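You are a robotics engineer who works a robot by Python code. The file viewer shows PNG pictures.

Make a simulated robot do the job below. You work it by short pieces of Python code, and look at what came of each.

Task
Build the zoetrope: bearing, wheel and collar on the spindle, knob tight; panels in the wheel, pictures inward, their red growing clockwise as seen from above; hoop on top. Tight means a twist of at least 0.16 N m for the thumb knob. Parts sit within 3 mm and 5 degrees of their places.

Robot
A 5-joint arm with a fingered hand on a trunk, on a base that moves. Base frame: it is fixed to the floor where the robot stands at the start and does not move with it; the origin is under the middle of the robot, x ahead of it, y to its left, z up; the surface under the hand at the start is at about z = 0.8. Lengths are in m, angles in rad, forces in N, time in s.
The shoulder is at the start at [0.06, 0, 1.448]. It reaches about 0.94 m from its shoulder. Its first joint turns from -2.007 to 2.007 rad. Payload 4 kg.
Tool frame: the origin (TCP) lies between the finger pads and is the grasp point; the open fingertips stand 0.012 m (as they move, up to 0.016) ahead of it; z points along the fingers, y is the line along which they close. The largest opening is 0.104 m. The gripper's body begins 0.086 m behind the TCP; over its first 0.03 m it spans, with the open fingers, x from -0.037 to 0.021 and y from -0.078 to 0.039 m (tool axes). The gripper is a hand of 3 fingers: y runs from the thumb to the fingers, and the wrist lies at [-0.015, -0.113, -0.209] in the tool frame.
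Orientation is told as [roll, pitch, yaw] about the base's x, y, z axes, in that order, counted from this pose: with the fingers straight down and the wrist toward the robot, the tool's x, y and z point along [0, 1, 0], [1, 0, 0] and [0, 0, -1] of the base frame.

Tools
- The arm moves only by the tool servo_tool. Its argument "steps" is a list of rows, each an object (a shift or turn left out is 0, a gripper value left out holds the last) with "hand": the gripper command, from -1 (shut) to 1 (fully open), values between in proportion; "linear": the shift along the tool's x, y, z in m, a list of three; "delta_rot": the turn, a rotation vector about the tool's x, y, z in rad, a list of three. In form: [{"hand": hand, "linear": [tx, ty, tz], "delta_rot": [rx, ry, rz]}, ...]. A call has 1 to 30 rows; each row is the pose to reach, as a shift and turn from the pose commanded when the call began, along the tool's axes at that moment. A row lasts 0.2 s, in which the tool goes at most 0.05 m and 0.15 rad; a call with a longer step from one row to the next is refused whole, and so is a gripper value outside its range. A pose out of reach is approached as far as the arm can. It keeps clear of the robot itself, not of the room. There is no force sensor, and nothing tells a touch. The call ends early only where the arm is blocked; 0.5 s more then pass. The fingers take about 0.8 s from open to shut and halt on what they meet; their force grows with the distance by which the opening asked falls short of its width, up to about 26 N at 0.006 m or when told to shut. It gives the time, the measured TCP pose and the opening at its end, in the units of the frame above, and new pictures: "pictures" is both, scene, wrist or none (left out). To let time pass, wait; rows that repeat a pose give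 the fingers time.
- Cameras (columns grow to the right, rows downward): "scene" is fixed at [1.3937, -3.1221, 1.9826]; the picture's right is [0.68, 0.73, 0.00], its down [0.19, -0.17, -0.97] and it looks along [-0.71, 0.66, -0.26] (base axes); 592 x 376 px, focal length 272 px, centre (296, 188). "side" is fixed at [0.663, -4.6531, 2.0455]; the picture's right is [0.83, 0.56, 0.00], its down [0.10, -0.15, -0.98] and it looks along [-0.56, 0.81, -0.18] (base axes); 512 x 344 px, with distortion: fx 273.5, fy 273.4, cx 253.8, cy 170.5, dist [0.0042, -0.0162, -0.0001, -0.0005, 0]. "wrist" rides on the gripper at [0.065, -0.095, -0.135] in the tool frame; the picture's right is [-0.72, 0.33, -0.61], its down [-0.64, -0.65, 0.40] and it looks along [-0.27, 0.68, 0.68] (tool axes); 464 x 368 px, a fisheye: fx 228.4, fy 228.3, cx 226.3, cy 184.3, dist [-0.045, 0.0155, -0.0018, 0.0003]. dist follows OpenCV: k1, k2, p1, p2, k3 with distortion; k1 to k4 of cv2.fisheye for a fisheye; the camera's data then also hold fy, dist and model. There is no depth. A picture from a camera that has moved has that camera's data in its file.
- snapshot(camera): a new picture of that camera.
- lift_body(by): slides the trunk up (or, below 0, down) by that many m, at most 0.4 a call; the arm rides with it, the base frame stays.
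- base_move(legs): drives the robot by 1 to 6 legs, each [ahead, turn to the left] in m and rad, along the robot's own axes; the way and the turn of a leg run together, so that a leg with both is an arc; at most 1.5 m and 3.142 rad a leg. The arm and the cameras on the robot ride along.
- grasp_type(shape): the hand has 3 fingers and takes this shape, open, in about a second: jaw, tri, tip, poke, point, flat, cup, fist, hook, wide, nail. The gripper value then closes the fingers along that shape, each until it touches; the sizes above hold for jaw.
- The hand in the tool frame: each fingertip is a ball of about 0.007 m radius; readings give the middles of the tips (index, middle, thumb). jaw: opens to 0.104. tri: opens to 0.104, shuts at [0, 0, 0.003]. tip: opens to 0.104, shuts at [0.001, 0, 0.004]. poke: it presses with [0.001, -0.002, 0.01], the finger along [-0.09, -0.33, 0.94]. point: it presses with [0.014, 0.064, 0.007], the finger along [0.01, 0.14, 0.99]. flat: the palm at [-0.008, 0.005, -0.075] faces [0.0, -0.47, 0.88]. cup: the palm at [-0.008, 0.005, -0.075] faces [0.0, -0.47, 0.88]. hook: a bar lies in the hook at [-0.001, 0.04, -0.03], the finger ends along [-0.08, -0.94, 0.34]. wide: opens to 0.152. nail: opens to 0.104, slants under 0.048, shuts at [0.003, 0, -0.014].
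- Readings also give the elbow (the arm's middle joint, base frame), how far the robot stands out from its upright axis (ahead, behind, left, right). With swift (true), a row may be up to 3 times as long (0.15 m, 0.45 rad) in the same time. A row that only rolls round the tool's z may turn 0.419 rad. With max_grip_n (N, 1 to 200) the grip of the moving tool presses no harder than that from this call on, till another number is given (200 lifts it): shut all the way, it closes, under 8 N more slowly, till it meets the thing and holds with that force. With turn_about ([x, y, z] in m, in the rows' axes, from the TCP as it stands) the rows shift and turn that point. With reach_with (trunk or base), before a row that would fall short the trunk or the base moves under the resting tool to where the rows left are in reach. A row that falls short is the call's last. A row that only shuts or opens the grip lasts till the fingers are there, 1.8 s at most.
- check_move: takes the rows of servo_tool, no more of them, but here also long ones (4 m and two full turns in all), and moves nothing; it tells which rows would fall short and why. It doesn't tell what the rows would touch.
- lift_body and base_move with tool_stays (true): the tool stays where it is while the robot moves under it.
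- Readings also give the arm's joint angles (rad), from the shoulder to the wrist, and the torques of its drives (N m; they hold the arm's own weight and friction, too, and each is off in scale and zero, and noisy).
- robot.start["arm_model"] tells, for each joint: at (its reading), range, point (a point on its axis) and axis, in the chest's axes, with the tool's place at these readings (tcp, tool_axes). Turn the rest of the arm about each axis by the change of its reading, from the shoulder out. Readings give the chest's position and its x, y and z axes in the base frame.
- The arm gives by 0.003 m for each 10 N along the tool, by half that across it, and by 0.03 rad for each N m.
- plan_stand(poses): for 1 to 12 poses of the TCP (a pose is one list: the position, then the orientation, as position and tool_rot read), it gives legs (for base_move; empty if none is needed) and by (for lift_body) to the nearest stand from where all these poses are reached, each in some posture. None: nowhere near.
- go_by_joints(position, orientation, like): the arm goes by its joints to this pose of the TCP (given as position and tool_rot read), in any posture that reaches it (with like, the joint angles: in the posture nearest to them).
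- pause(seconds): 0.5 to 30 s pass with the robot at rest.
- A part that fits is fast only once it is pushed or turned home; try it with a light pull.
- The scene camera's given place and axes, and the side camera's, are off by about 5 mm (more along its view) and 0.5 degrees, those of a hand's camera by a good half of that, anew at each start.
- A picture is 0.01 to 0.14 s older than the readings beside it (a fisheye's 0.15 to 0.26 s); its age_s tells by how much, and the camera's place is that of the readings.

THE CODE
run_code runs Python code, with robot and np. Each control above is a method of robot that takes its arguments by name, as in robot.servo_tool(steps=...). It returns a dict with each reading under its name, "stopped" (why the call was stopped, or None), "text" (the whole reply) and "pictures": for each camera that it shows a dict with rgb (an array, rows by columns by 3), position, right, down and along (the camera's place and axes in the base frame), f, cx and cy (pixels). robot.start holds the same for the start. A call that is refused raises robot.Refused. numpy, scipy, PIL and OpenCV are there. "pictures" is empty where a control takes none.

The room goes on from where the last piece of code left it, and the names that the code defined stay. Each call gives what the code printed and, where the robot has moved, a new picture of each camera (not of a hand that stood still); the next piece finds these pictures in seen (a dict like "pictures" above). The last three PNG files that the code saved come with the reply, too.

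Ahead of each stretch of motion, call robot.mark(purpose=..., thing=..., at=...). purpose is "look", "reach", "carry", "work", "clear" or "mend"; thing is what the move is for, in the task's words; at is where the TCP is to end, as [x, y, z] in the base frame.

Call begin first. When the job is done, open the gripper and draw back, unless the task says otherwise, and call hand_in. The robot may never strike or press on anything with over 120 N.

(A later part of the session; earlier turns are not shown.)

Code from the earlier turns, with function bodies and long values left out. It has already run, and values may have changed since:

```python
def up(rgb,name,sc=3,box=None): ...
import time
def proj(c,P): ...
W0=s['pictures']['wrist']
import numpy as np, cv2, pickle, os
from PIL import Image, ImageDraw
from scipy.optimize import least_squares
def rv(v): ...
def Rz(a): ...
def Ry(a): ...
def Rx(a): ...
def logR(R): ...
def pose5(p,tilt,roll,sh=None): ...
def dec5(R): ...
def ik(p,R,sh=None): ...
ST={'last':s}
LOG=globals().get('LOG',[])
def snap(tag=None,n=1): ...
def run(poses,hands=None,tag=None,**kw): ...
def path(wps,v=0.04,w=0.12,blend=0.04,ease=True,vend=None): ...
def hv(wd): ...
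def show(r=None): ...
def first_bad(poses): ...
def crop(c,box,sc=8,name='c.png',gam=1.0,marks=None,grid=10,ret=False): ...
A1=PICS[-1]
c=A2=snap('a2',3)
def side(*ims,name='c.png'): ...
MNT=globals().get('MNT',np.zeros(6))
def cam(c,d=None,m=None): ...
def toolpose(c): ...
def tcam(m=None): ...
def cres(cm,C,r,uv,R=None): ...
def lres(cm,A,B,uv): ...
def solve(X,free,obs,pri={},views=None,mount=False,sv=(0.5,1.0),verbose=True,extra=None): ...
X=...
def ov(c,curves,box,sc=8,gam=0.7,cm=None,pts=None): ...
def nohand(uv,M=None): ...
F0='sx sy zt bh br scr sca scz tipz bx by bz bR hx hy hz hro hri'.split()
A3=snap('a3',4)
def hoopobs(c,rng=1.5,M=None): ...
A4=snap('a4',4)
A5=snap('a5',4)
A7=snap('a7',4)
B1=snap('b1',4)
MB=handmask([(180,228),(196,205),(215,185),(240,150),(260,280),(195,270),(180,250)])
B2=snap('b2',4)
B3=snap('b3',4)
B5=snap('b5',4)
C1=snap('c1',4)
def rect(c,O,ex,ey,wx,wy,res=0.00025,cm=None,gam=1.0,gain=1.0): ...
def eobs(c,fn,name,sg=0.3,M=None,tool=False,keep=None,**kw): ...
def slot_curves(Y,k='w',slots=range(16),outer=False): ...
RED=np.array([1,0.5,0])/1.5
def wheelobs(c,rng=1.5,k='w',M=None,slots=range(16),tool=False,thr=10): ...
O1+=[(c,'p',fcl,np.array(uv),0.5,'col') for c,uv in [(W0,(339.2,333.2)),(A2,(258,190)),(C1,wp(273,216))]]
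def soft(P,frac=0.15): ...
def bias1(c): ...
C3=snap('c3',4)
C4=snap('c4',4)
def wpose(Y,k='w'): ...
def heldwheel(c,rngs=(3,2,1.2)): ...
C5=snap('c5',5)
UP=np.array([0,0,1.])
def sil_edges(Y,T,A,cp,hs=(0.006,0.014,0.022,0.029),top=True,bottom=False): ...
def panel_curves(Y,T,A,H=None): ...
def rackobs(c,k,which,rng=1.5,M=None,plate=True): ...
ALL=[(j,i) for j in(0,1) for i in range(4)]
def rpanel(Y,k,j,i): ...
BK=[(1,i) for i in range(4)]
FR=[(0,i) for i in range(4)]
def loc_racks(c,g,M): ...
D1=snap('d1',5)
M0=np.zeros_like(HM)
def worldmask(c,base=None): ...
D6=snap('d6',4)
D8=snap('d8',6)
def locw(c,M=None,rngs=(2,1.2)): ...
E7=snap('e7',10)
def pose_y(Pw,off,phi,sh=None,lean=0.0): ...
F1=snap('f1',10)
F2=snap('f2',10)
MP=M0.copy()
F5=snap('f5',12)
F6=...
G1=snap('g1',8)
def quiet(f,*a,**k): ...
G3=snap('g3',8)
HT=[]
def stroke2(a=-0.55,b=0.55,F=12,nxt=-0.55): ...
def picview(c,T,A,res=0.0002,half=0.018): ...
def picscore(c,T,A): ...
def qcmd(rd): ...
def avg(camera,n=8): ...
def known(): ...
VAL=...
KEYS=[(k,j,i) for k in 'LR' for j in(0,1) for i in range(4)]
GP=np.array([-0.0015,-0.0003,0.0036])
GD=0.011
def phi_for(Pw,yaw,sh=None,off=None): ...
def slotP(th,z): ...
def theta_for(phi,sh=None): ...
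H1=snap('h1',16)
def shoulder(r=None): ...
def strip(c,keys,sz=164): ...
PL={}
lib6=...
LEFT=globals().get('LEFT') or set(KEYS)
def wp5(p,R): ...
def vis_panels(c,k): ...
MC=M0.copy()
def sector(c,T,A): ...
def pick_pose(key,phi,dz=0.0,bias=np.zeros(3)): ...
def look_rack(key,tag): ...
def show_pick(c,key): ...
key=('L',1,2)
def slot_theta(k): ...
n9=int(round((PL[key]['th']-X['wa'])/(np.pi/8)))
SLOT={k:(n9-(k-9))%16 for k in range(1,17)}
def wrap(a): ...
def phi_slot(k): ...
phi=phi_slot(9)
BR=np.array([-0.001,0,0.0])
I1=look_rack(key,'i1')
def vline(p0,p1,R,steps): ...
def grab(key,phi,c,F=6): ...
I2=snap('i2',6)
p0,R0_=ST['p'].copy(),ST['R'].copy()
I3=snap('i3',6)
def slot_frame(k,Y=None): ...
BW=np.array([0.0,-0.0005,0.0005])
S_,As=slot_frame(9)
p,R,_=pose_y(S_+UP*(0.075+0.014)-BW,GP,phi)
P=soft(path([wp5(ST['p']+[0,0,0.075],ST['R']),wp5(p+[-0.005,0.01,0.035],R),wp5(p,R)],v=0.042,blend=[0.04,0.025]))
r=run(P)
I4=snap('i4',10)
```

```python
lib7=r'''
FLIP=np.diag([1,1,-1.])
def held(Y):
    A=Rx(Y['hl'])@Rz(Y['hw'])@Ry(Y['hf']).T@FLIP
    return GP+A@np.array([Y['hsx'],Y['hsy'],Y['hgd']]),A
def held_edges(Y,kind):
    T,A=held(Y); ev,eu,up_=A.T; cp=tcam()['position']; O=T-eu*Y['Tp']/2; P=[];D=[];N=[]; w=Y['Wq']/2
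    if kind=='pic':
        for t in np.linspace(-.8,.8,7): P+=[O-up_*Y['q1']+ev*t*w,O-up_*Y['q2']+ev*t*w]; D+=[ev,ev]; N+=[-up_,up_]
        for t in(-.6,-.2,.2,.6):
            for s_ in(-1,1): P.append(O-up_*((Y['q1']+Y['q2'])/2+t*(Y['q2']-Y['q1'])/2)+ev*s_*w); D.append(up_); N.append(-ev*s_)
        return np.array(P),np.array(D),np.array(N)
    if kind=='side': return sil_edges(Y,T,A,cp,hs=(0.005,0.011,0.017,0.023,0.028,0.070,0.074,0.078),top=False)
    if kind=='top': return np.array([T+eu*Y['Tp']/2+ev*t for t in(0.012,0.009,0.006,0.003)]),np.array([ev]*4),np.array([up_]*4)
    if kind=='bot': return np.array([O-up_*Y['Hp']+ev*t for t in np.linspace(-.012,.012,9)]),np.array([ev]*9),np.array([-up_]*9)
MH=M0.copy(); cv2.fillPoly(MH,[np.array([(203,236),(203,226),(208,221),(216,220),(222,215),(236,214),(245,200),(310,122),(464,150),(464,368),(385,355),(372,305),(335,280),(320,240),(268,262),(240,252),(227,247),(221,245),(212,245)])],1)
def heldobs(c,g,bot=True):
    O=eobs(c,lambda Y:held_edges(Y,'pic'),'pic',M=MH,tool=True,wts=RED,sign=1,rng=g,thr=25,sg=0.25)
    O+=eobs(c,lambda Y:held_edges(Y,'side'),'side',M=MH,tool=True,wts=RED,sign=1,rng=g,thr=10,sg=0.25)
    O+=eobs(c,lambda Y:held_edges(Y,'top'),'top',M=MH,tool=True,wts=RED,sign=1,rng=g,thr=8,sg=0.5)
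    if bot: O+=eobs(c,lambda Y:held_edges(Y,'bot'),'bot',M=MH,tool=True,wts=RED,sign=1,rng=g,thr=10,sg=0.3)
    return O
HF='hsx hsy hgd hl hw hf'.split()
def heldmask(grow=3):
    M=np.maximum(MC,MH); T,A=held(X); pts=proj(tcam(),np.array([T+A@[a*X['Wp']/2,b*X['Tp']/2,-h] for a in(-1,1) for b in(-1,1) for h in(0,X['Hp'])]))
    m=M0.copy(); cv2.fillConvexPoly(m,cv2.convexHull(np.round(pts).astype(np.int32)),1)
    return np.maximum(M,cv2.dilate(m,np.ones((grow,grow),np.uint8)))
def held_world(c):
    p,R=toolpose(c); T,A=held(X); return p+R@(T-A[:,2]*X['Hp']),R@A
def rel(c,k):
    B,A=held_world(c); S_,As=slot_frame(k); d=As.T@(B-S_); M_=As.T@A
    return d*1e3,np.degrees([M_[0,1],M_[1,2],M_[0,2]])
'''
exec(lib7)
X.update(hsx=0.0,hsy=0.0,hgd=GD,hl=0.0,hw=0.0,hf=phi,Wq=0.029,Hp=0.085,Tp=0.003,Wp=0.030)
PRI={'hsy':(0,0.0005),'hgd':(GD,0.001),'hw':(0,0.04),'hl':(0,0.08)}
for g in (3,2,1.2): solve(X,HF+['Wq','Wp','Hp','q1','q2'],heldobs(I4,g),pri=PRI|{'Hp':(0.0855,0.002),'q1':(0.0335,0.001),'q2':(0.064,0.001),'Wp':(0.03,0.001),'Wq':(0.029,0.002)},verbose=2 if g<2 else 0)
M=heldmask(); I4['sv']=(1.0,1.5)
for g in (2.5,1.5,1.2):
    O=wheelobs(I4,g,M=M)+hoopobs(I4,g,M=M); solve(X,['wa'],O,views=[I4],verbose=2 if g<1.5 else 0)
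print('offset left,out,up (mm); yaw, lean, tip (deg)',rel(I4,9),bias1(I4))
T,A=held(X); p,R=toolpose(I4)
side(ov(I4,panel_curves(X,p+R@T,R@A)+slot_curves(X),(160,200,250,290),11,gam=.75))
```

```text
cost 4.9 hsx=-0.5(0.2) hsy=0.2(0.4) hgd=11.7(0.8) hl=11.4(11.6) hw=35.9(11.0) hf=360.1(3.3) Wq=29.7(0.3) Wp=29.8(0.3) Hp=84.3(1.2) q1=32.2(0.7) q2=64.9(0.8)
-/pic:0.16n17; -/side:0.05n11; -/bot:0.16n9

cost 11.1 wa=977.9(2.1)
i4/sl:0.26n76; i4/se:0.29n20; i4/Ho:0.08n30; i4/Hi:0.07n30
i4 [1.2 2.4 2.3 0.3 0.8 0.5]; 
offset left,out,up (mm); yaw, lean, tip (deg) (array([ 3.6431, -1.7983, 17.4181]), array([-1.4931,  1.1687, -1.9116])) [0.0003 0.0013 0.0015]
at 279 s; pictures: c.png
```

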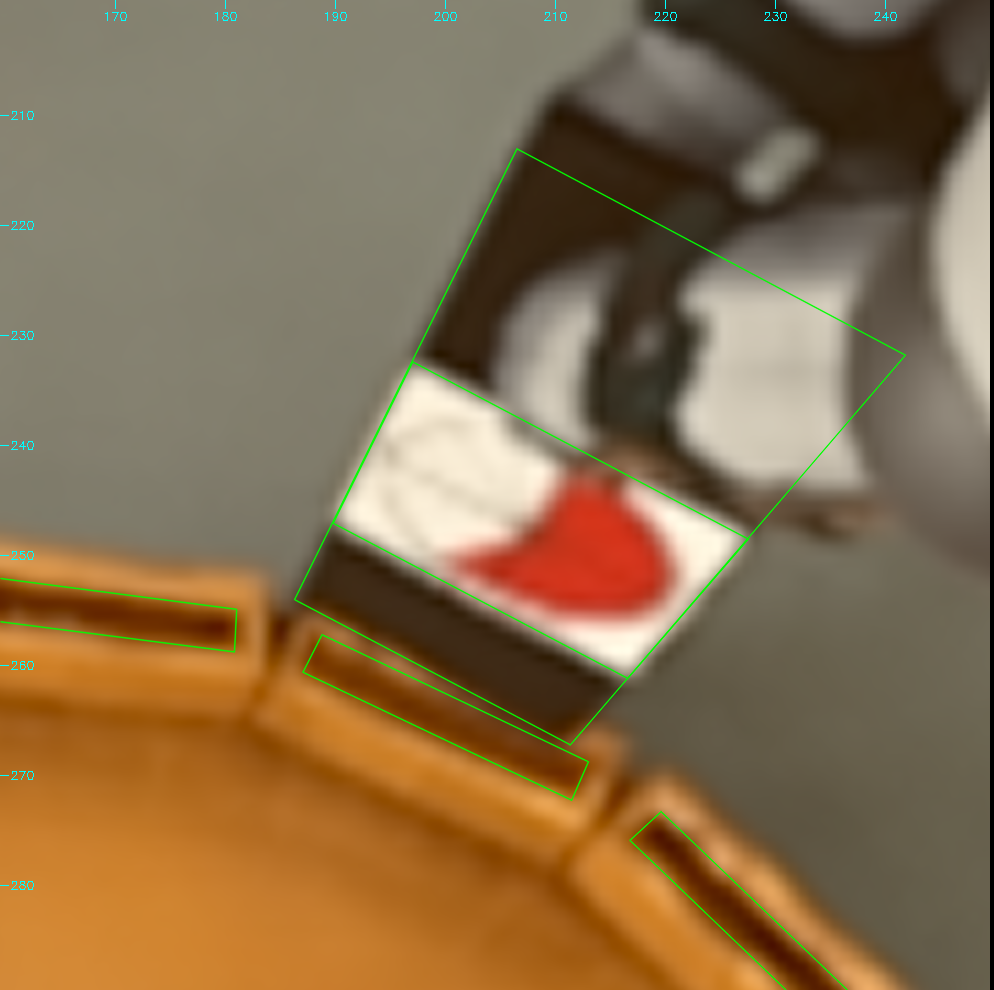

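```python
lib8=r'''
def solve(X,free,obs,pri={},views=None,mount=False,sv=(0.5,1.0),verbose=True,extra=None,its=6):
    views=[] if views is None else views; nf=len(free); nv=len(views)
    x=np.r_[[X[k]*1e3 for k in free],MNT if mount else [],np.concatenate([v.get('d',np.zeros(6)) for v in views]+[[]])]; ng=nf+6*mount
    allv={id(o[0]):o[0] for o in obs if o[0] is not None}; vi={id(v):i for i,v in enumerate(views)}
    def parts(x):
        Y=dict(X); Y.update({k:x[i]*1e-3 for i,k in enumerate(free)}); m=x[nf:ng] if mount else MNT
        cs={k:cam(v,x[ng+6*vi[k]:ng+6*vi[k]+6] if k in vi else None,m) for k,v in allv.items()}; cs[id(None)]=tcam(m); out=[]
        for v,kind,fn,uv,sg,nm in obs:
            cm=cs[id(v)]
            if kind=='p': e=(proj(cm,fn(Y))-uv).ravel()
            elif kind=='c': g=fn(Y); e=cres(cm,np.asarray(g[0]),g[1],uv,*g[2:])
            elif kind=='l': e=lres(cm,*fn(Y),uv)
            else: e=fn(Y,cm,uv)
            out.append(e)
        return Y,m,out
    def f(x,own=None):
        Y,m,out=parts(x); r=[]; o_=[]
        for e,o in zip(out,obs):
            if o[1]!='p': e=e/np.sqrt(np.sqrt(1+(e/0.6)**2))/np.sqrt(max(1,len(e)/8))
            r.append(e/o[4]); o_.append(np.full(len(e),vi.get(id(o[0]),-1)))
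        for i,v in enumerate(views): r.append(x[ng+6*i:ng+6*i+6]/np.repeat(v.get('sv',sv),3)); o_.append(np.full(6,i))
        t=np.r_[m/np.array([2,2,2,4,4,4.]) if mount else [],[(Y[k]-a)/b for k,(a,b) in pri.items()],extra(Y) if extra else []]
        r.append(t); o_.append(np.full(len(t),-1))
        return (np.concatenate(r),np.concatenate(o_)) if own else np.concatenate(r)
    r0,own=f(x,True); H=np.eye(len(x))
    for it in range(its):
        if not len(x): break
        J=np.zeros((len(r0),len(x))); h=1e-3
        for j in range(ng): y=x.copy(); y[j]+=h; J[:,j]=(f(y)-r0)/h
        for j in range(6 if nv else 0):
            y=x.copy(); y[ng+j::6]+=h; d=(f(y)-r0)/h; rows=np.nonzero(own>=0)[0]; J[rows,ng+6*own[rows]+j]=d[rows]
        H=J.T@J+1e-6*np.eye(len(x)); dx=-np.linalg.solve(H,J.T@r0)
        for a in(1,.5,.2,.05):
            r1=f(x+a*dx)
            if r1@r1<=r0@r0: break
        gain=r0@r0-r1@r1
        if gain>0: x=x+a*dx; r0=r1
        if gain<0.02: break
    Y,m,out=parts(x); X.update(Y); sd=np.sqrt(np.diag(np.linalg.inv(H))) if len(x) else []
    for i,v in enumerate(views): v['d']=x[ng+6*i:ng+6*i+6].copy()
    if mount: MNT[:]=m
    if verbose:
        print('cost',round(r0@r0/2,1),' '.join(f"{k}={X[k]*1e3:.1f}({sd[i]:.1f})" for i,k in enumerate(free)))
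        if mount: print('mount',np.round(MNT,2),np.round(sd[nf:ng],2))
        if verbose==2: print('; '.join(f"{o[5]}:{np.sqrt(np.mean(e**2)):.2f}n{len(e)}" for e,o in zip(out,obs)))
        if verbose>1 and views: print('; '.join(f"{v['tag']} {np.round(v['d'],1)}" for v in views))
    return dict(zip(free,sd))
'''
exec(lib8)
HSAVE={k:X[k] for k in ('q1','q2','Wp','Wq','Tp')}
X.update(q1=0.0332,q2=0.0641,Wp=0.0297,Tp=0.0032)
t0=time.time()
OB=[o for o in O1 if o[5]!='bt']
for c in (W0,): OB+=rackobs(c,'L',ALL,1.2)
OB+=rackobs(H1,'L',ALL,1.5,M=MB)+rackobs(H1,'R',FR,1.5,M=MB)+hoopobs(H1,1.5,M=MB)+rackobs(C1,'R',ALL,1.2,M=MB)+rackobs(I1,'L',ALL,1.2,M=MC)
for c in (B1,B2,B3): OB+=rackobs(c,'L',BK,1.2,M=MB)+rackobs(c,'R',BK,1.2,M=MB)
VW=[(D1,MB),(D6,MB),(D8,MB),(E7,MB),(F1,MB),(F2,MP),(F5,MP),(F6,MP),(G1,MB),(G3,MB),(HT[0][0],MB),(HT[2][0],MB),(HT[6][0],MB),(HT[-1][0],MB),(I4,M)]
for c,m in VW:
    if 'd' not in c: quiet(locw,c,m)
    OB+=loc_racks(c,1.2,worldmask(c,m)) if c is not I4 else hoopobs(c,1.2,M=m)
    OB+=wheelobs(c,1.2,M=m)
V=[W0,A1,A2,A3,A4,A5,A7,B1,B2,B3,B5,C1,H1,I1]+[c for c,m in VW]
for v in V: v['sv']=(0.8,1.3)
B5['sv']=A7['sv']=(2.5,1.5)
solve(X,F0+'cx cy cz'.split()*0+'wx wy wz wa wp wq Rs Ws Ls Lx Ly La Rx Ry Ra dU dV ptop Wp Tp q1 q2 rU rV lean'.split(),[o for o in OB if o[5]!='col'],views=V,mount=True,verbose=3,pri={'bR':(0.019,0.001)})
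print(time.time()-t0)
```

```text
cost 475.3 sx=307.2(0.5) sy=191.8(0.4) zt=800.7(0.7) bh=5.3(0.5) br=60.0(0.2) scr=45.4(0.1) sca=1189.3(2.6) scz=810.4(0.8) tipz=909.4(1.1) bx=529.3(1.3) by=207.0(0.7) bz=809.6(1.7) bR=19.0(1.0) hx=530.1(0.6) hy=410.5(0.6) hz=812.1(0.7) hro=106.2(0.2) hri=91.4(0.2) wx=306.0(0.5) wy=191.9(0.4) wz=856.3(0.6) wa=980.0(1.0) wp=-0.0(0.9) wq=2.2(1.2) Rs=96.8(0.2) Ws=4.7(0.1) Ls=30.7(0.1) Lx=180.1(0.6) Ly=463.6(0.6) La=403.1(1.1) Rx=415.6(0.6) Ry=-89.0(0.5) Ra=400.5(1.3) dU=120.1(0.3) dV=55.9(0.1) ptop=890.2(0.6) Wp=29.4(0.3) Tp=3.4(0.2) q1=33.4(0.2) q2=64.2(0.3) rU=74.8(0.3) rV=112.6(0.2) lean=3.7(4.0)
mount [-0.98 -2.13  0.8   5.63  4.39  1.04] [0.35 0.46 0.6  0.55 0.43 0.86]
start [ 0.1  0.6  0.1  0.7 -1.6 -0.1]; a1 [-0.4  1.3 -0.7  0.8 -0.4  1.2]; a2 [-1.7 -0.1 -0.4 -0.5  0.7  0.9]; a3 [-0.3  0.5 -0.3 -0.9  0.2  0.1]; a4 [ 0.8 -0.7  0.1 -0.8 -0.4 -0.3]; a5 [-0.6 -0.1  0.4 -0.4 -0.1  0.2]; a7 [-0.   0.5 -2.2 -1.1 -0.1 -0. ]; b1 [ 0.5 -0.5  0.8  0.1 -0.9 -1.8]; b2 [ 0.6 -0.1  0.1 -0.3 -1.8  1.2]; b3 [ 0.4 -0.5  0.8 -0.5 -1.2  1.3]; b5 [ 0.6 -1.1 -4.5 -0.6 -0.3  0.2]; c1 [-0.1  1.5 -0.   1.2  0.5  0.7]; h1 [-2.  -0.7  0.2  0.5 -2.7  1.3]; i1 [-0.2  0.3 -0.   0.6 -0.   0.6]; d1 [ 0.1 -0.1 -1.5  0.4 -0.7  2.1]; d6 [-0.1 -0.1  0.6 -0.5 -0.8  1.7]; d8 [-0.3 -1.  -0.3 -0.4 -1.6  0.1]; e7 [ 0.3 -0.   0.7  0.  -1.7  2. ]; f1 [-0.3 -0.4 -0.2 -3.5  0.4  4.7]; f2 [ 0.2 -0.4  0.5 -0.6 -1.4  1.8]; f5 [-1.1 -0.3 -0.7 -1.3 -0.4  1.4]; f6 [ 1.1 -0.7  0.4 -2.2  0.   0. ]; g1 [ 0.5 -0.9  0.3  0.1 -1.5  1.2]; g3 [-0.   0.2 -0.2  2.4  5.3 -7.8]; gs0 [ 0.6  1.1 -0.8  3.9  3.7 -8.6]; gs2 [ 0.4  0.4  0.2  3.1  3.5 -5.6]; gs6 [ 0.3 -0.3 -0.2  1.1  5.  -3.9]; gs17 [ 0.3  0.2 -0.3 -0.2 -1.   2.8]; i4 [1.1 1.2 1.  0.1 0.3 1.4]
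69.86027646064758
at 279 s; pictures: none, as the robot has not moved
```

```python
def heldwheel_pose(c): quiet(heldwheel,c); return wpose(X,'v')
rowsI=[]; info=[]
for c in (C4,C5):
    C,R=heldwheel_pose(c); cm=tcam(); items=[]
    for n in range(16):
        a=n*np.pi/8; er=R@[np.cos(a),np.sin(a),0]; et=R@[-np.sin(a),np.cos(a),0]; O=C+er*X['Rs']+R[:,2]*X['hs']; v=cm['position']-O
        if len(nohand(proj(cm,np.array([O+et*.018,O-et*.018])),MB))==2: items.append((v@er/(v@R[:,2]),v@et/(v@R[:,2]),O,er,et))
    items.sort(key=lambda t:t[0]); row=[]
    for s1,s2,O,er,et in items[1:]:
        im=rect(c,O,er,et,(-.0085,.0085),(-.021,.021),0.000125,cm=cm).copy(); cv2.putText(im,'%.2f %.2f'%(s1,s2),(2,12),0,.42,(0,255,255))
        for x in(-4,-2,0,2,4): cv2.line(im,(68+x*8,20),(68+x*8,30),(0,255,255))
        row.append(np.pad(im,((0,0),(0,2),(0,0))))
    rowsI.append(np.hstack(row))
w=min(r_.shape[1] for r_ in rowsI); Image.fromarray(np.vstack([r_[:,-w:] for r_ in rowsI])).save('c1.png')
crop(C3,(70,160,140,335),7,'c2.png')
```

```text
at 279 s; pictures: c1.png, c2.png
```

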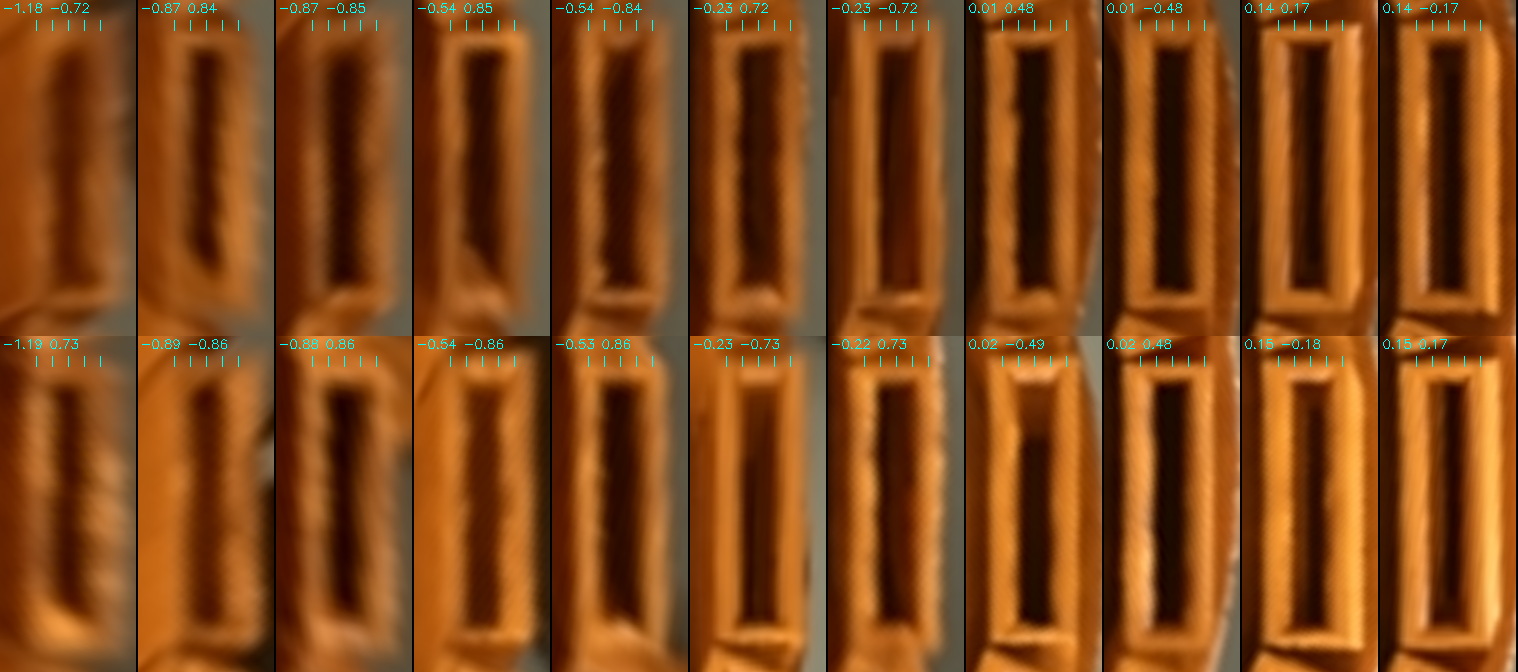

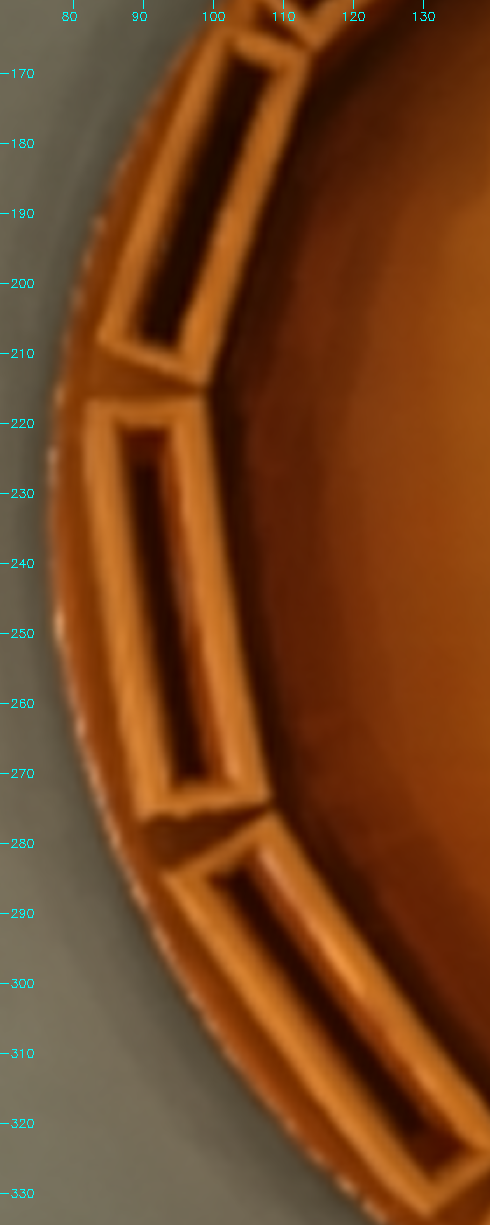

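```python
bad={id(c) for c in (G3,HT[0][0],HT[2][0],HT[6][0],HT[-1][0],F1)}
V2=[v for v in V if id(v) not in bad]; OB2=[o for o in OB if id(o[0]) not in bad and o[5] not in('col','bt')]
H1['sv']=(1.5,2.0)
solve(X,[k for k in F0 if k!='bR']+'wx wy wz wa wp wq Rs Ws Ls Lx Ly La Rx Ry Ra dU dV ptop Wp Tp q1 q2 rU rV lean'.split(),OB2,views=V2,mount=True,verbose=3,its=3)
RACKP={k:X[k] for k in ('q1','q2','Wp','Wq','Tp')}
X.update(Tp=0.003)
for g in (2,1.2): solve(X,HF+['Wq','Wp','Hp','q1','q2'],heldobs(I4,g),pri=PRI|{'Hp':(0.085,0.0007),'q1':(0.033,0.001),'q2':(0.0645,0.001),'Wp':(0.03,0.001),'Wq':(0.029,0.002)},verbose=2 if g<2 else 0)
print('offset left,out,up (mm); yaw, lean, tip (deg)',rel(I4,9),bias1(I4))
```

```text
cost 225.6 sx=306.8(0.6) sy=191.8(0.4) zt=801.1(0.8) bh=5.1(0.5) br=60.0(0.2) scr=45.4(0.1) sca=1188.9(2.7) scz=810.7(0.8) tipz=909.6(1.1) bx=529.5(1.3) by=207.0(0.7) bz=809.5(1.7) hx=530.2(0.7) hy=410.7(0.6) hz=811.9(0.7) hro=106.4(0.2) hri=91.5(0.2) wx=305.8(0.5) wy=192.0(0.4) wz=856.1(0.7) wa=979.2(1.2) wp=0.8(1.2) wq=3.6(1.6) Rs=97.1(0.2) Ws=4.7(0.1) Ls=30.7(0.1) Lx=179.7(0.7) Ly=463.7(0.7) La=401.8(1.3) Rx=414.7(0.7) Ry=-88.9(0.6) Ra=400.5(1.4) dU=120.2(0.3) dV=56.0(0.1) ptop=890.6(0.7) Wp=29.5(0.3) Tp=3.4(0.2) q1=33.3(0.2) q2=64.2(0.3) rU=74.7(0.3) rV=112.5(0.2) lean=5.4(4.3)
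mount [-0.6  -2.41  0.57  5.3   3.17  0.48] [0.43 0.53 0.65 0.67 0.47 1.06]
start [ 0.2  0.8  0.1  1.  -0.  -0.2]; a1 [-0.5  1.3 -0.8  0.9 -0.2  0.5]; a2 [-1.4 -0.1 -0.5 -0.5  0.7  0.8]; a3 [ 0.1  0.4 -0.5 -0.8  0.3 -0. ]; a4 [ 1.2 -0.7 -0.1 -0.7 -0.3 -0.5]; a5 [-0.2 -0.1  0.1 -0.3  0.2  0.1]; a7 [ 0.4  0.5 -2.5 -0.9  0.1 -0. ]; b1 [ 0.5 -0.6  0.7  0.8  0.1 -2.9]; b2 [ 0.6 -0.2  0.   0.4 -0.6  0.1]; b3 [ 0.4 -0.6  0.7  0.2  0.   0.3]; b5 [ 0.6 -1.1 -4.8 -0.5 -0.1 -0.5]; c1 [-0.7  1.5  0.1  1.2  0.7  0.5]; h1 [-2.3 -0.9  0.2  1.7 -2.   0.6]; i1 [-0.3  0.4 -0.1  0.9  0.1 -0.1]; d1 [-0.1 -0.  -1.5  0.9  0.4  0.9]; d6 [-0.2  0.   0.5  0.   0.4  0.4]; d8 [-0.4 -0.9 -0.3  0.1 -0.5 -1.1]; e7 [ 0.2  0.   0.7  0.5 -0.6  0.7]; f2 [ 0.  -0.4  0.5 -0.  -0.3  0.5]; f5 [-1.1 -0.2 -0.7 -0.8  0.7  0.3]; f6 [ 1.  -0.8  0.4 -1.4  0.7 -0.6]; g1 [ 0.4 -0.8  0.4  0.5 -0.1 -0.5]; i4 [ 1.1  1.3  1.1 -0.   0.5  0.7]
cost 8.7 hsx=-0.1(0.2) hsy=0.4(0.4) hgd=12.5(0.6) hl=36.3(7.0) hw=49.2(10.2) hf=358.3(3.3) Wq=29.8(0.3) Wp=29.9(0.3) Hp=84.3(0.6) q1=34.2(0.5) q2=66.0(0.5)
pic:0.17n17; side:0.08n11; top:0.44n3; bot:0.15n9
offset left,out,up (mm); yaw, lean, tip (deg) (array([ 3.5997, -1.9464, 17.7223]), array([-1.718 ,  2.831 , -1.8619])) [0.0002 0.0002 0.0003]
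at 279 s; pictures: none, as the robot has not moved
```

```python
X.update(q1=0.0331,q2=0.0646,Wp=0.0298,Wq=0.0297,Hp=0.0845,Tp=0.003)
PRI={'hsy':(0.0002,0.0006),'hgd':(GD,0.0012),'hw':(0,0.04),'hl':(0,0.06)}
def fit_held(c,rngs=(2.5,1.5,1.2),bot=True,v=1,pri=None):
    for g in rngs: solve(X,HF,heldobs(c,g,bot),pri=pri or PRI,verbose=v if g==rngs[-1] else 0)
fit_held(I4,(1.2,),v=2); print(rel(I4,9))
def place_pose(c,k,h,dl=0.0,dr=0.0,wts=(0.6,1.0,1.5)):
    """commanded pose that brings the held panel's foot h over pocket k, as seen in view c"""
    pa,Ra=toolpose(c); pc,Rc=c['read']['cmd']; dR=Ra@Rc.T; b=pa-pc; T,A=held(X); Bt=T-A[:,2]*X['Hp']; S_,As=slot_frame(k); tgt=S_+As@[dl,dr,h]
    def mk(x):
        p=pc.copy()
        for _ in range(4): R=pose5(p,x[0],x[1])[0]; p=tgt-b-dR@R@Bt
        return p,pose5(p,x[0],x[1])[0]
    def f(x): M_=As.T@dR@mk(x)[1]@A; return np.degrees([M_[0,1],M_[1,2],M_[0,2]])/np.array(wts)
    s_=least_squares(f,dec5(Rc)[1:],diff_step=1e-4); return (*mk(s_.x),s_.fun*np.array(wts))
def look_wheel(tag,k,n=8,bot=True,free=('wa',),pri=None):
    c=snap(tag,n); fit_held(c,bot=bot,pri=pri); M=heldmask(); c['sv']=(1.0,1.5); sl=[s_ for s_ in range(16) if s_ not in [SLOT[v] for v in PLACED]]
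    for g in (2.5,1.5,1.2):
        O=wheelobs(c,g,M=M,slots=sl)+hoopobs(c,g,M=M); solve(X,list(free),O,views=[c],verbose=3 if g<1.5 else 0)
    d,a=rel(c,k); print('foot left,out,up',np.round(d,1),'yaw,lean,tip',np.round(a,1),'bias',np.round(bias1(c)*1e3,1)); return c
def show_wheel(c,sc=7):
    T,A=held(X); p,R=toolpose(c); uv=proj(tcam(),T-A[:,2]*0.06); box=(uv[0]-42,uv[1]-36,uv[0]+42,uv[1]+36)
    return ov(c,panel_curves(X,p+R@T,R@A)+slot_curves(X),box,sc,gam=.75),crop(c,box,sc,gam=.75,ret=True)
PLACED=[]
p,R,res=place_pose(I4,9,0.005); print(res,(p-ST['p'])*1e3)
def glide(p,R,steps=(3,4,2.3,.7,0)):
    p0,R0_=ST['p'].copy(),ST['R'].copy(); u=np.cumsum(steps)/np.sum(steps); w=np.minimum(1,u*1.35); d=p-p0
    return [(p0+d*[b,b,a],R0_@rv(logR(R0_.T@R)*b)) for a,b in zip(u,w)]
r=run(glide(p,R)); show(); I5=look_wheel('i5',9); side(*show_wheel(I5))
```

```text
cost 14.3 hsx=-0.1(0.1) hsy=-0.1(0.4) hgd=11.7(0.7) hl=24.0(7.2) hw=49.8(11.1) hf=359.3(2.8)
pic:0.33n16; side:0.08n11; top:1.72n3; bot:0.21n9
(array([ 3.6114, -1.6518, 16.6862]), array([-2.019 ,  2.1877, -1.8139]))
[ 0.0858  0.1302 -0.581 ] [ -1.5186  -1.6837 -11.5892]
t 279.9 pos [0.4014 0.169  0.955 ] cmd [0.4014 0.172  0.9539] d(mm) [ 0.  -3.   1.1] dR(mrad) [-0.4  4.3 -0.1] az,tilt,roll [0.269 0.112 0.547] w 0.0
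  q [0.127, 1.227, 0.0, 1.546, 0.0, -0.391, 0.546] tau [-0.19, -19.66, -0.85, -5.33, 0.03, -0.94, 0.06] base [-0.2632, -0.056, 0.392] chest [-0.2649, -0.0533, 1.3789]
cost 27.1 hsx=-0.1(0.1) hsy=0.7(0.4) hgd=12.1(0.6) hl=97.5(6.8) hw=41.2(12.6) hf=348.2(3.0)
cost 4.1 wa=978.9(1.9)
i5 [-0.6  0.6 -0.4  0.2  0.  -0. ]
foot left,out,up [-2.  -3.6  6. ] yaw,lean,tip [ 2.1  3.9 -0.8] bias [ 0.2 -2.1  0.7]
at 280 s; pictures: scene, wrist, side, c.png
```

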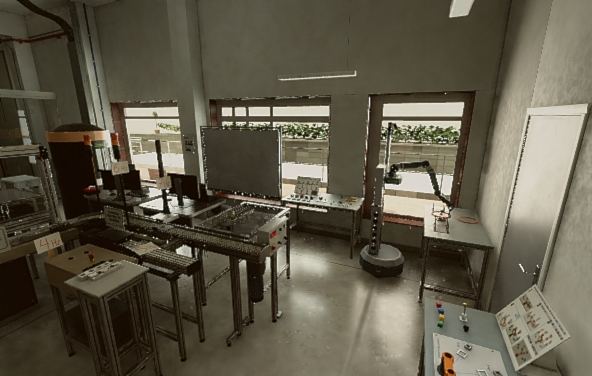

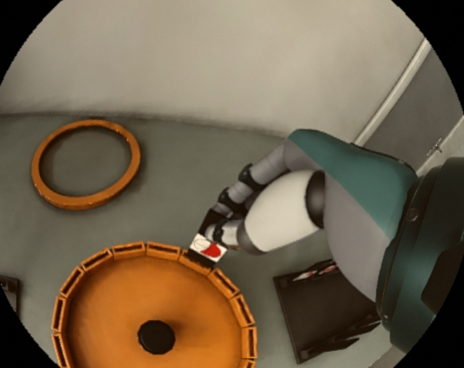

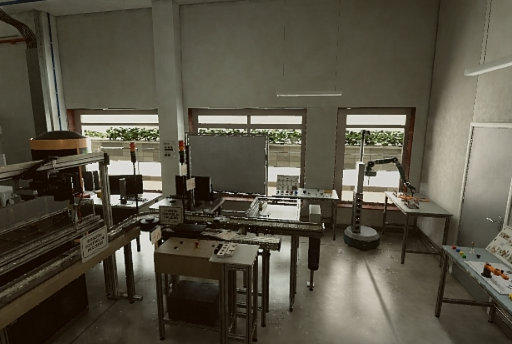

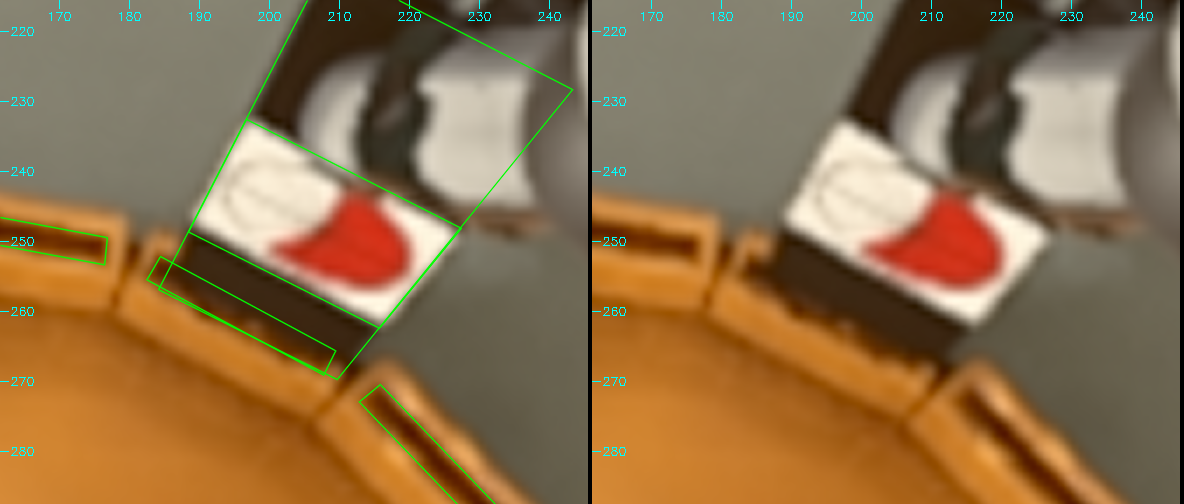

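```python
def qof_pose(p,R):
    az,t,ro=dec5(R); k=ik(p,R); return np.r_[-(k[0]-HEAD),k[1:],ro],-(az-HEAD)
HEAD=np.arctan2(ST['last']['chest axes'][0][1],ST['last']['chest axes'][0][0])
prev=None
for rd in LOG[-6:]:
    qc,a=qof_pose(*rd['cmd']); qm=np.array(rd['joint angles'])[[0,1,3,5,6]]
    if prev is not None: print('step',np.round((qc-prev)*1e3,1),' err',np.round((qm-qc)*1e3,1))
    prev=qc
def calib_held(c):
    """full fit incl. the foot; the picture's edges are then tuned to this exposure"""
    for g in (2.5,1.5,1.2): solve(X,HF+['q1','q2','Wq'],heldobs(c,g),pri=PRI|{'q1':(0.0333,0.0007),'q2':(0.0648,0.0007),'Wq':(0.0297,0.001)},verbose=2 if g==1.2 else 0)
    return {k:X[k] for k in HF}
def track_held(c,h0,v=2):
    pri={'hsy':(h0['hsy'],0.00025),'hgd':(h0['hgd'],0.0003),'hw':(h0['hw'],0.008),'hl':(h0['hl'],0.02)}
    X.update(h0); fit_held(c,(2,1.2),bot=False,v=v,pri=pri)
X.update(hl=0.02,hf=0.359,hw=0.045); h0=calib_held(I4); print(rel(I4,9)); track_held(I5,h0)
M=heldmask(); solve(X,['wa'],wheelobs(I5,1.2,M=M)+hoopobs(I5,1.2,M=M),views=[I5],verbose=3); print(rel(I5,9)); side(*show_wheel(I5))
```

```text
step [-685.5  370.7 -536.1   71.1  597.2]  err [ 2.3  0.3 -0.6 -1.3  1.8]
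step [ -3.8  63.8 -66.1   2.3   0. ]  err [ 1.1  1.5 -2.5  0.4 -2.2]
step [   0.  -103.3  104.5   -1.2    0. ]  err [-0.9  1.8 -4.  -0.4 -0.2]
step [ 583.3 -220.   354.7 -134.8   -0. ]  err [-2.2  1.8 -4.7  1.4  2.8]
step [  0.2  29.8  -5.8 -47.4 -51.3]  err [-1.4 -2.1  1.1  3.8  0.1]
cost 8.5 hsx=-0.1(0.1) hsy=0.4(0.5) hgd=12.6(0.7) hl=35.9(6.4) hw=49.2(10.9) hf=359.0(2.8) q1=34.0(0.6) q2=66.0(0.3) Wq=29.8(0.3)
pic:0.21n16; side:0.08n11; top:0.41n3; bot:0.16n9
(array([ 3.6221, -1.9232, 17.5922]), array([-1.7067,  2.8122, -1.8183]))
cost 4.3 hsx=-0.1(0.1) hsy=0.3(0.2) hgd=12.6(0.2) hl=52.3(5.5) hw=53.2(6.9) hf=352.8(2.8)
pic:0.21n17; side:0.13n11; top:0.21n3
cost 4.4 wa=978.9(1.9)
i5 [-0.6  0.6 -0.4  0.2  0.  -0. ]
(array([-2.1506, -1.1849,  6.2939]), array([ 0.5236,  1.7423, -0.662 ]))
at 280 s; pictures: c.png
```

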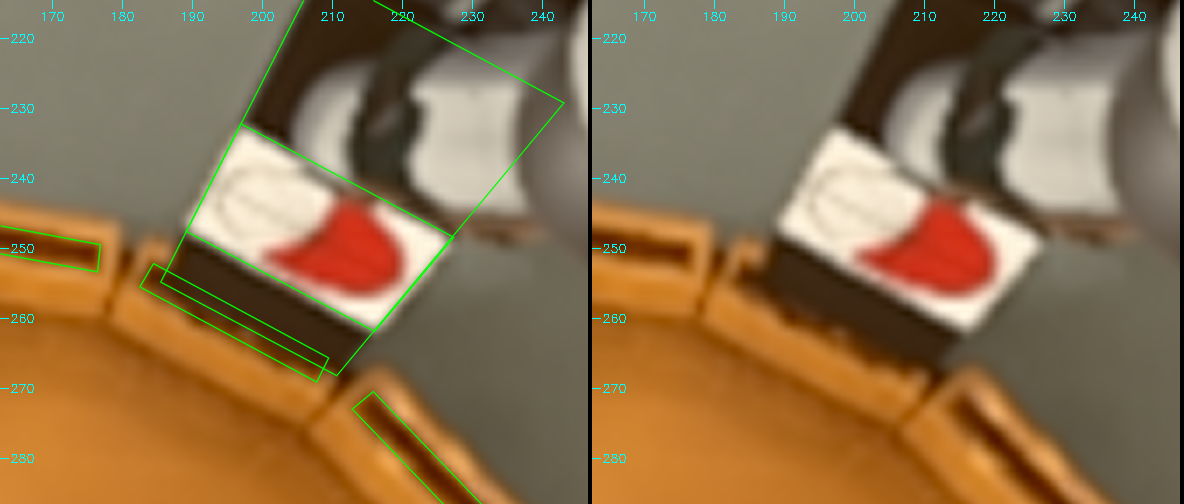

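```python
p,R,res=place_pose(I5,9,0.004,dr=0.0003,wts=(2,3,1.5)); print(res,(p-ST['p'])*1e3)
P=[(ST['p']*.3+p*.7,R),(p,R)]+vline(p,p-[0,0,0.008],R,[1.5,2.5,2.5,1.5,0])
r=run(P); show(); print(r['fingertips']); I6=snap('i6',8); h1={k:X[k] for k in HF}
def locate(c,v=3,free=('wa',)):
    M=heldmask(); c['sv']=(1.0,1.5); sl=[s_ for s_ in range(16) if s_ not in [SLOT[q] for q in PLACED]]
    for g in (2.5,1.5,1.2): solve(X,list(free),wheelobs(c,g,M=M,slots=sl)+hoopobs(c,g,M=M),views=[c],verbose=v if g<1.5 else 0)
def tell(c,k):
    d,a=rel(c,k); print('foot left,out,up',np.round(d,1),'yaw,lean,tip',np.round(a,1),'bias',np.round(bias1(c)*1e3,1)); return d,a
track_held(I6,h1); locate(I6); tell(I6,9); side(*show_wheel(I6))
```

```text
[ 1.0025  1.2099 -0.5806] [ 1.2008  2.0595 -2.28  ]
t 281.6 pos [0.4027 0.1733 0.9451] cmd [0.4026 0.174  0.9436] d(mm) [ 0.1 -0.7  1.5] dR(mrad) [ 3.1 -3.   0.6] az,tilt,roll [0.274 0.128 0.541] w 0.0
  q [0.124, 1.26, 0.0, 1.52, 0.0, -0.41, 0.541] tau [-0.06, -19.56, -0.37, -5.5, 0.02, -0.8, 0.01] base [-0.2632, -0.056, 0.392] chest [-0.2649, -0.0533, 1.3789]
[[0.0056, 0.0082, 0.0036], [-0.0096, 0.0071, 0.0039], [0.0008, -0.0076, 0.0032]]
cost 7.1 hsx=-0.1(0.1) hsy=0.3(0.2) hgd=12.7(0.2) hl=40.2(5.6) hw=55.5(7.0) hf=368.5(3.0)
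pic:0.24n17; side:0.26n11; top:0.20n3
cost 5.6 wa=979.6(1.9)
i6 [-0.4  0.2 -1.1 -0.2  0.5  0.3]
foot left,out,up [ 0.   0.8 -3.9] yaw,lean,tip [0.6 0.4 0.1] bias [-0.1 -1.1  0.6]
at 282 s; pictures: scene, wrist, side, c.png
```

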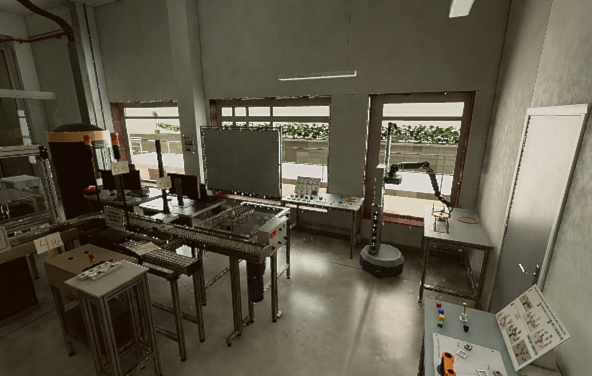

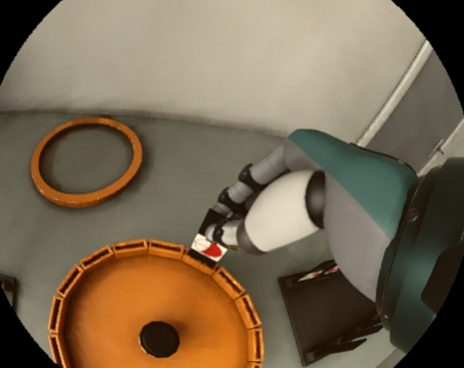

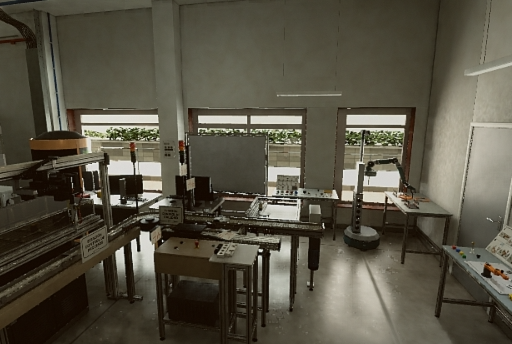

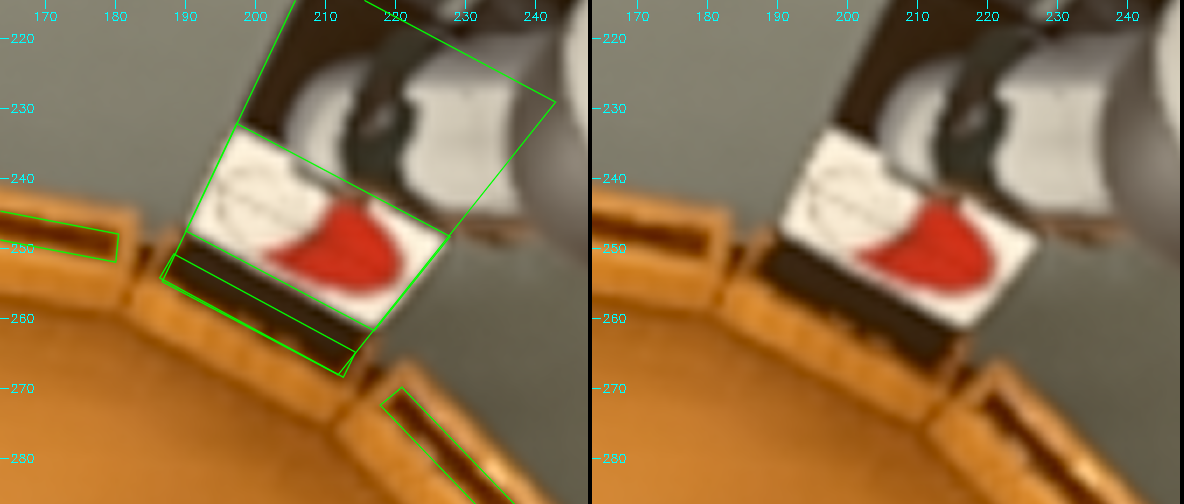

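```python
p0=ST['p'].copy(); R=ST['R'].copy(); h2={k:X[k] for k in HF}
r=run(vline(p0,p0-[0,0,0.0100],R,[2,3,3,1.5,.5,0])); show(); print(r['fingertips']); I7=snap('i7',8)
def track2(c,h0,v=2):
    pri={'hsy':(h0['hsy'],0.0004),'hgd':(h0['hgd'],0.003),'hw':(h0['hw'],0.02),'hl':(h0['hl'],0.04)}
    X.update(h0); fit_held(c,(2.5,1.5,1.2),bot=False,v=v,pri=pri)
track2(I7,h2); locate(I7,free=('wa',)); tell(I7,9); side(*show_wheel(I7))
```

```text
t 282.9 pos [0.4024 0.1723 0.9345] cmd [0.4026 0.174  0.9336] d(mm) [-0.2 -1.7  0.9] dR(mrad) [ 3.1 -3.   0.6] az,tilt,roll [0.274 0.128 0.541] w 0.0
  q [0.124, 1.286, 0.0, 1.499, 0.0, -0.415, 0.541] tau [0.07, -19.63, -0.86, -4.71, 0.0, -0.9, -0.06] base [-0.2632, -0.056, 0.392] chest [-0.265, -0.0533, 1.3789]
[[0.0056, 0.0082, 0.0036], [-0.0096, 0.0071, 0.0039], [0.0008, -0.0076, 0.0032]]
cost 10.3 hsx=-0.1(0.1) hsy=0.1(0.4) hgd=13.0(0.5) hl=45.6(7.6) hw=63.6(12.0) hf=373.6(3.2)
pic:0.20n17; side:0.44n10; top:0.18n3
cost 4.5 wa=979.6(1.8)
i7 [ 0.7  0.3  0.2 -0.3  0.7  0.2]
foot left,out,up [ -0.2   0.9 -13.3] yaw,lean,tip [0.2 0.9 0.4] bias [ 0.8 -1.2  1. ]
at 283 s; pictures: scene, wrist, side, c.png
```

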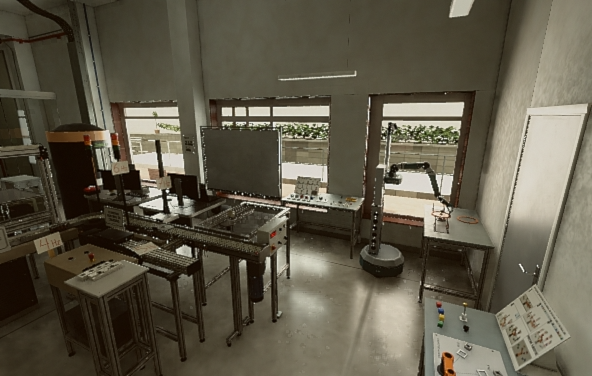

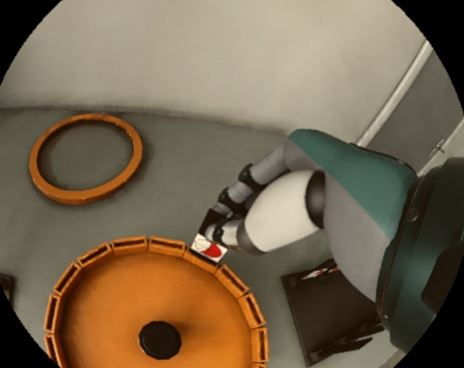

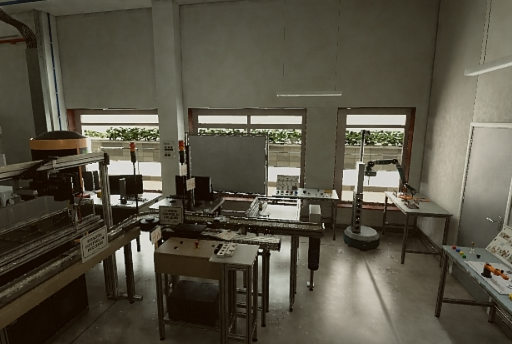

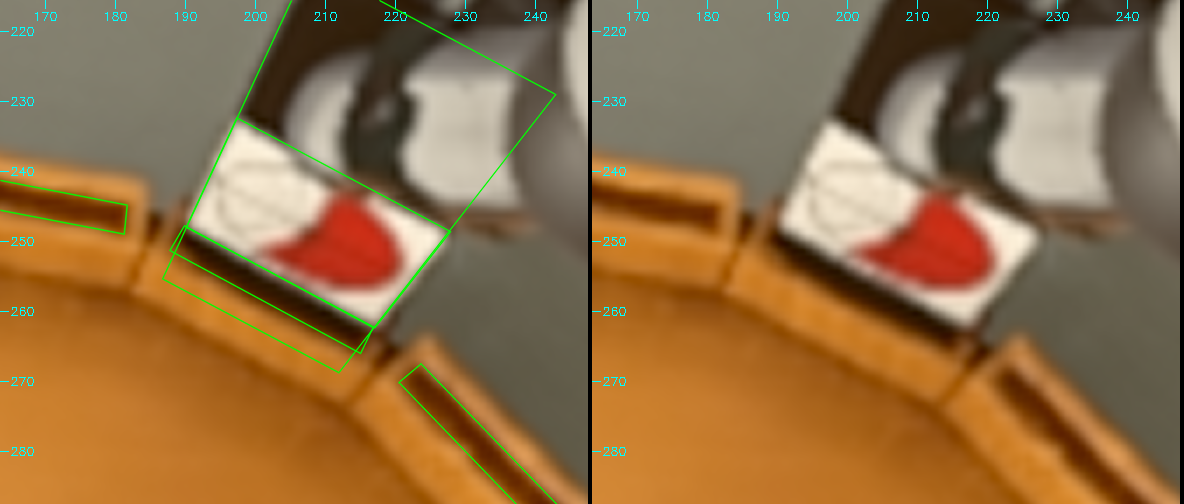

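```python
p0=ST['p'].copy(); R=ST['R'].copy(); h3={k:X[k] for k in HF}
r=run(vline(p0,p0-[0,0,0.0025],R,[2,.5,0])); show(); print(r['fingertips']); I8=snap('i8',8)
track2(I8,h3); locate(I8,free=('wa',)); tell(I8,9); side(*show_wheel(I8))
```

```text
t 283.6 pos [0.4024 0.1721 0.933 ] cmd [0.4026 0.174  0.9311] d(mm) [-0.2 -1.9  1.9] dR(mrad) [ 3.1 -3.   0.6] az,tilt,roll [0.274 0.128 0.541] w 0.0
  q [0.124, 1.292, 0.0, 1.494, 0.0, -0.417, 0.541] tau [0.08, -19.15, -0.54, -4.28, 0.04, -0.7, -0.03] base [-0.2632, -0.056, 0.392] chest [-0.2651, -0.0534, 1.379]
[[0.0056, 0.0082, 0.0036], [-0.0096, 0.0071, 0.0039], [0.0008, -0.0076, 0.0032]]
cost 9.6 hsx=-0.1(0.1) hsy=-0.2(0.4) hgd=13.6(0.6) hl=42.6(7.2) hw=68.5(11.9) hf=357.0(3.4)
pic:0.25n17; side:0.34n9; top:0.15n3
cost 6.3 wa=973.6(1.8)
i8 [ 0.3 -0.2  0.1 -1.   0.5  0.4]
foot left,out,up [  0.7   0.8 -14.6] yaw,lean,tip [ 0.3  0.8 -0.5] bias [ 0.6 -2.   1.6]
at 284 s; pictures: scene, wrist, side, c.png
```

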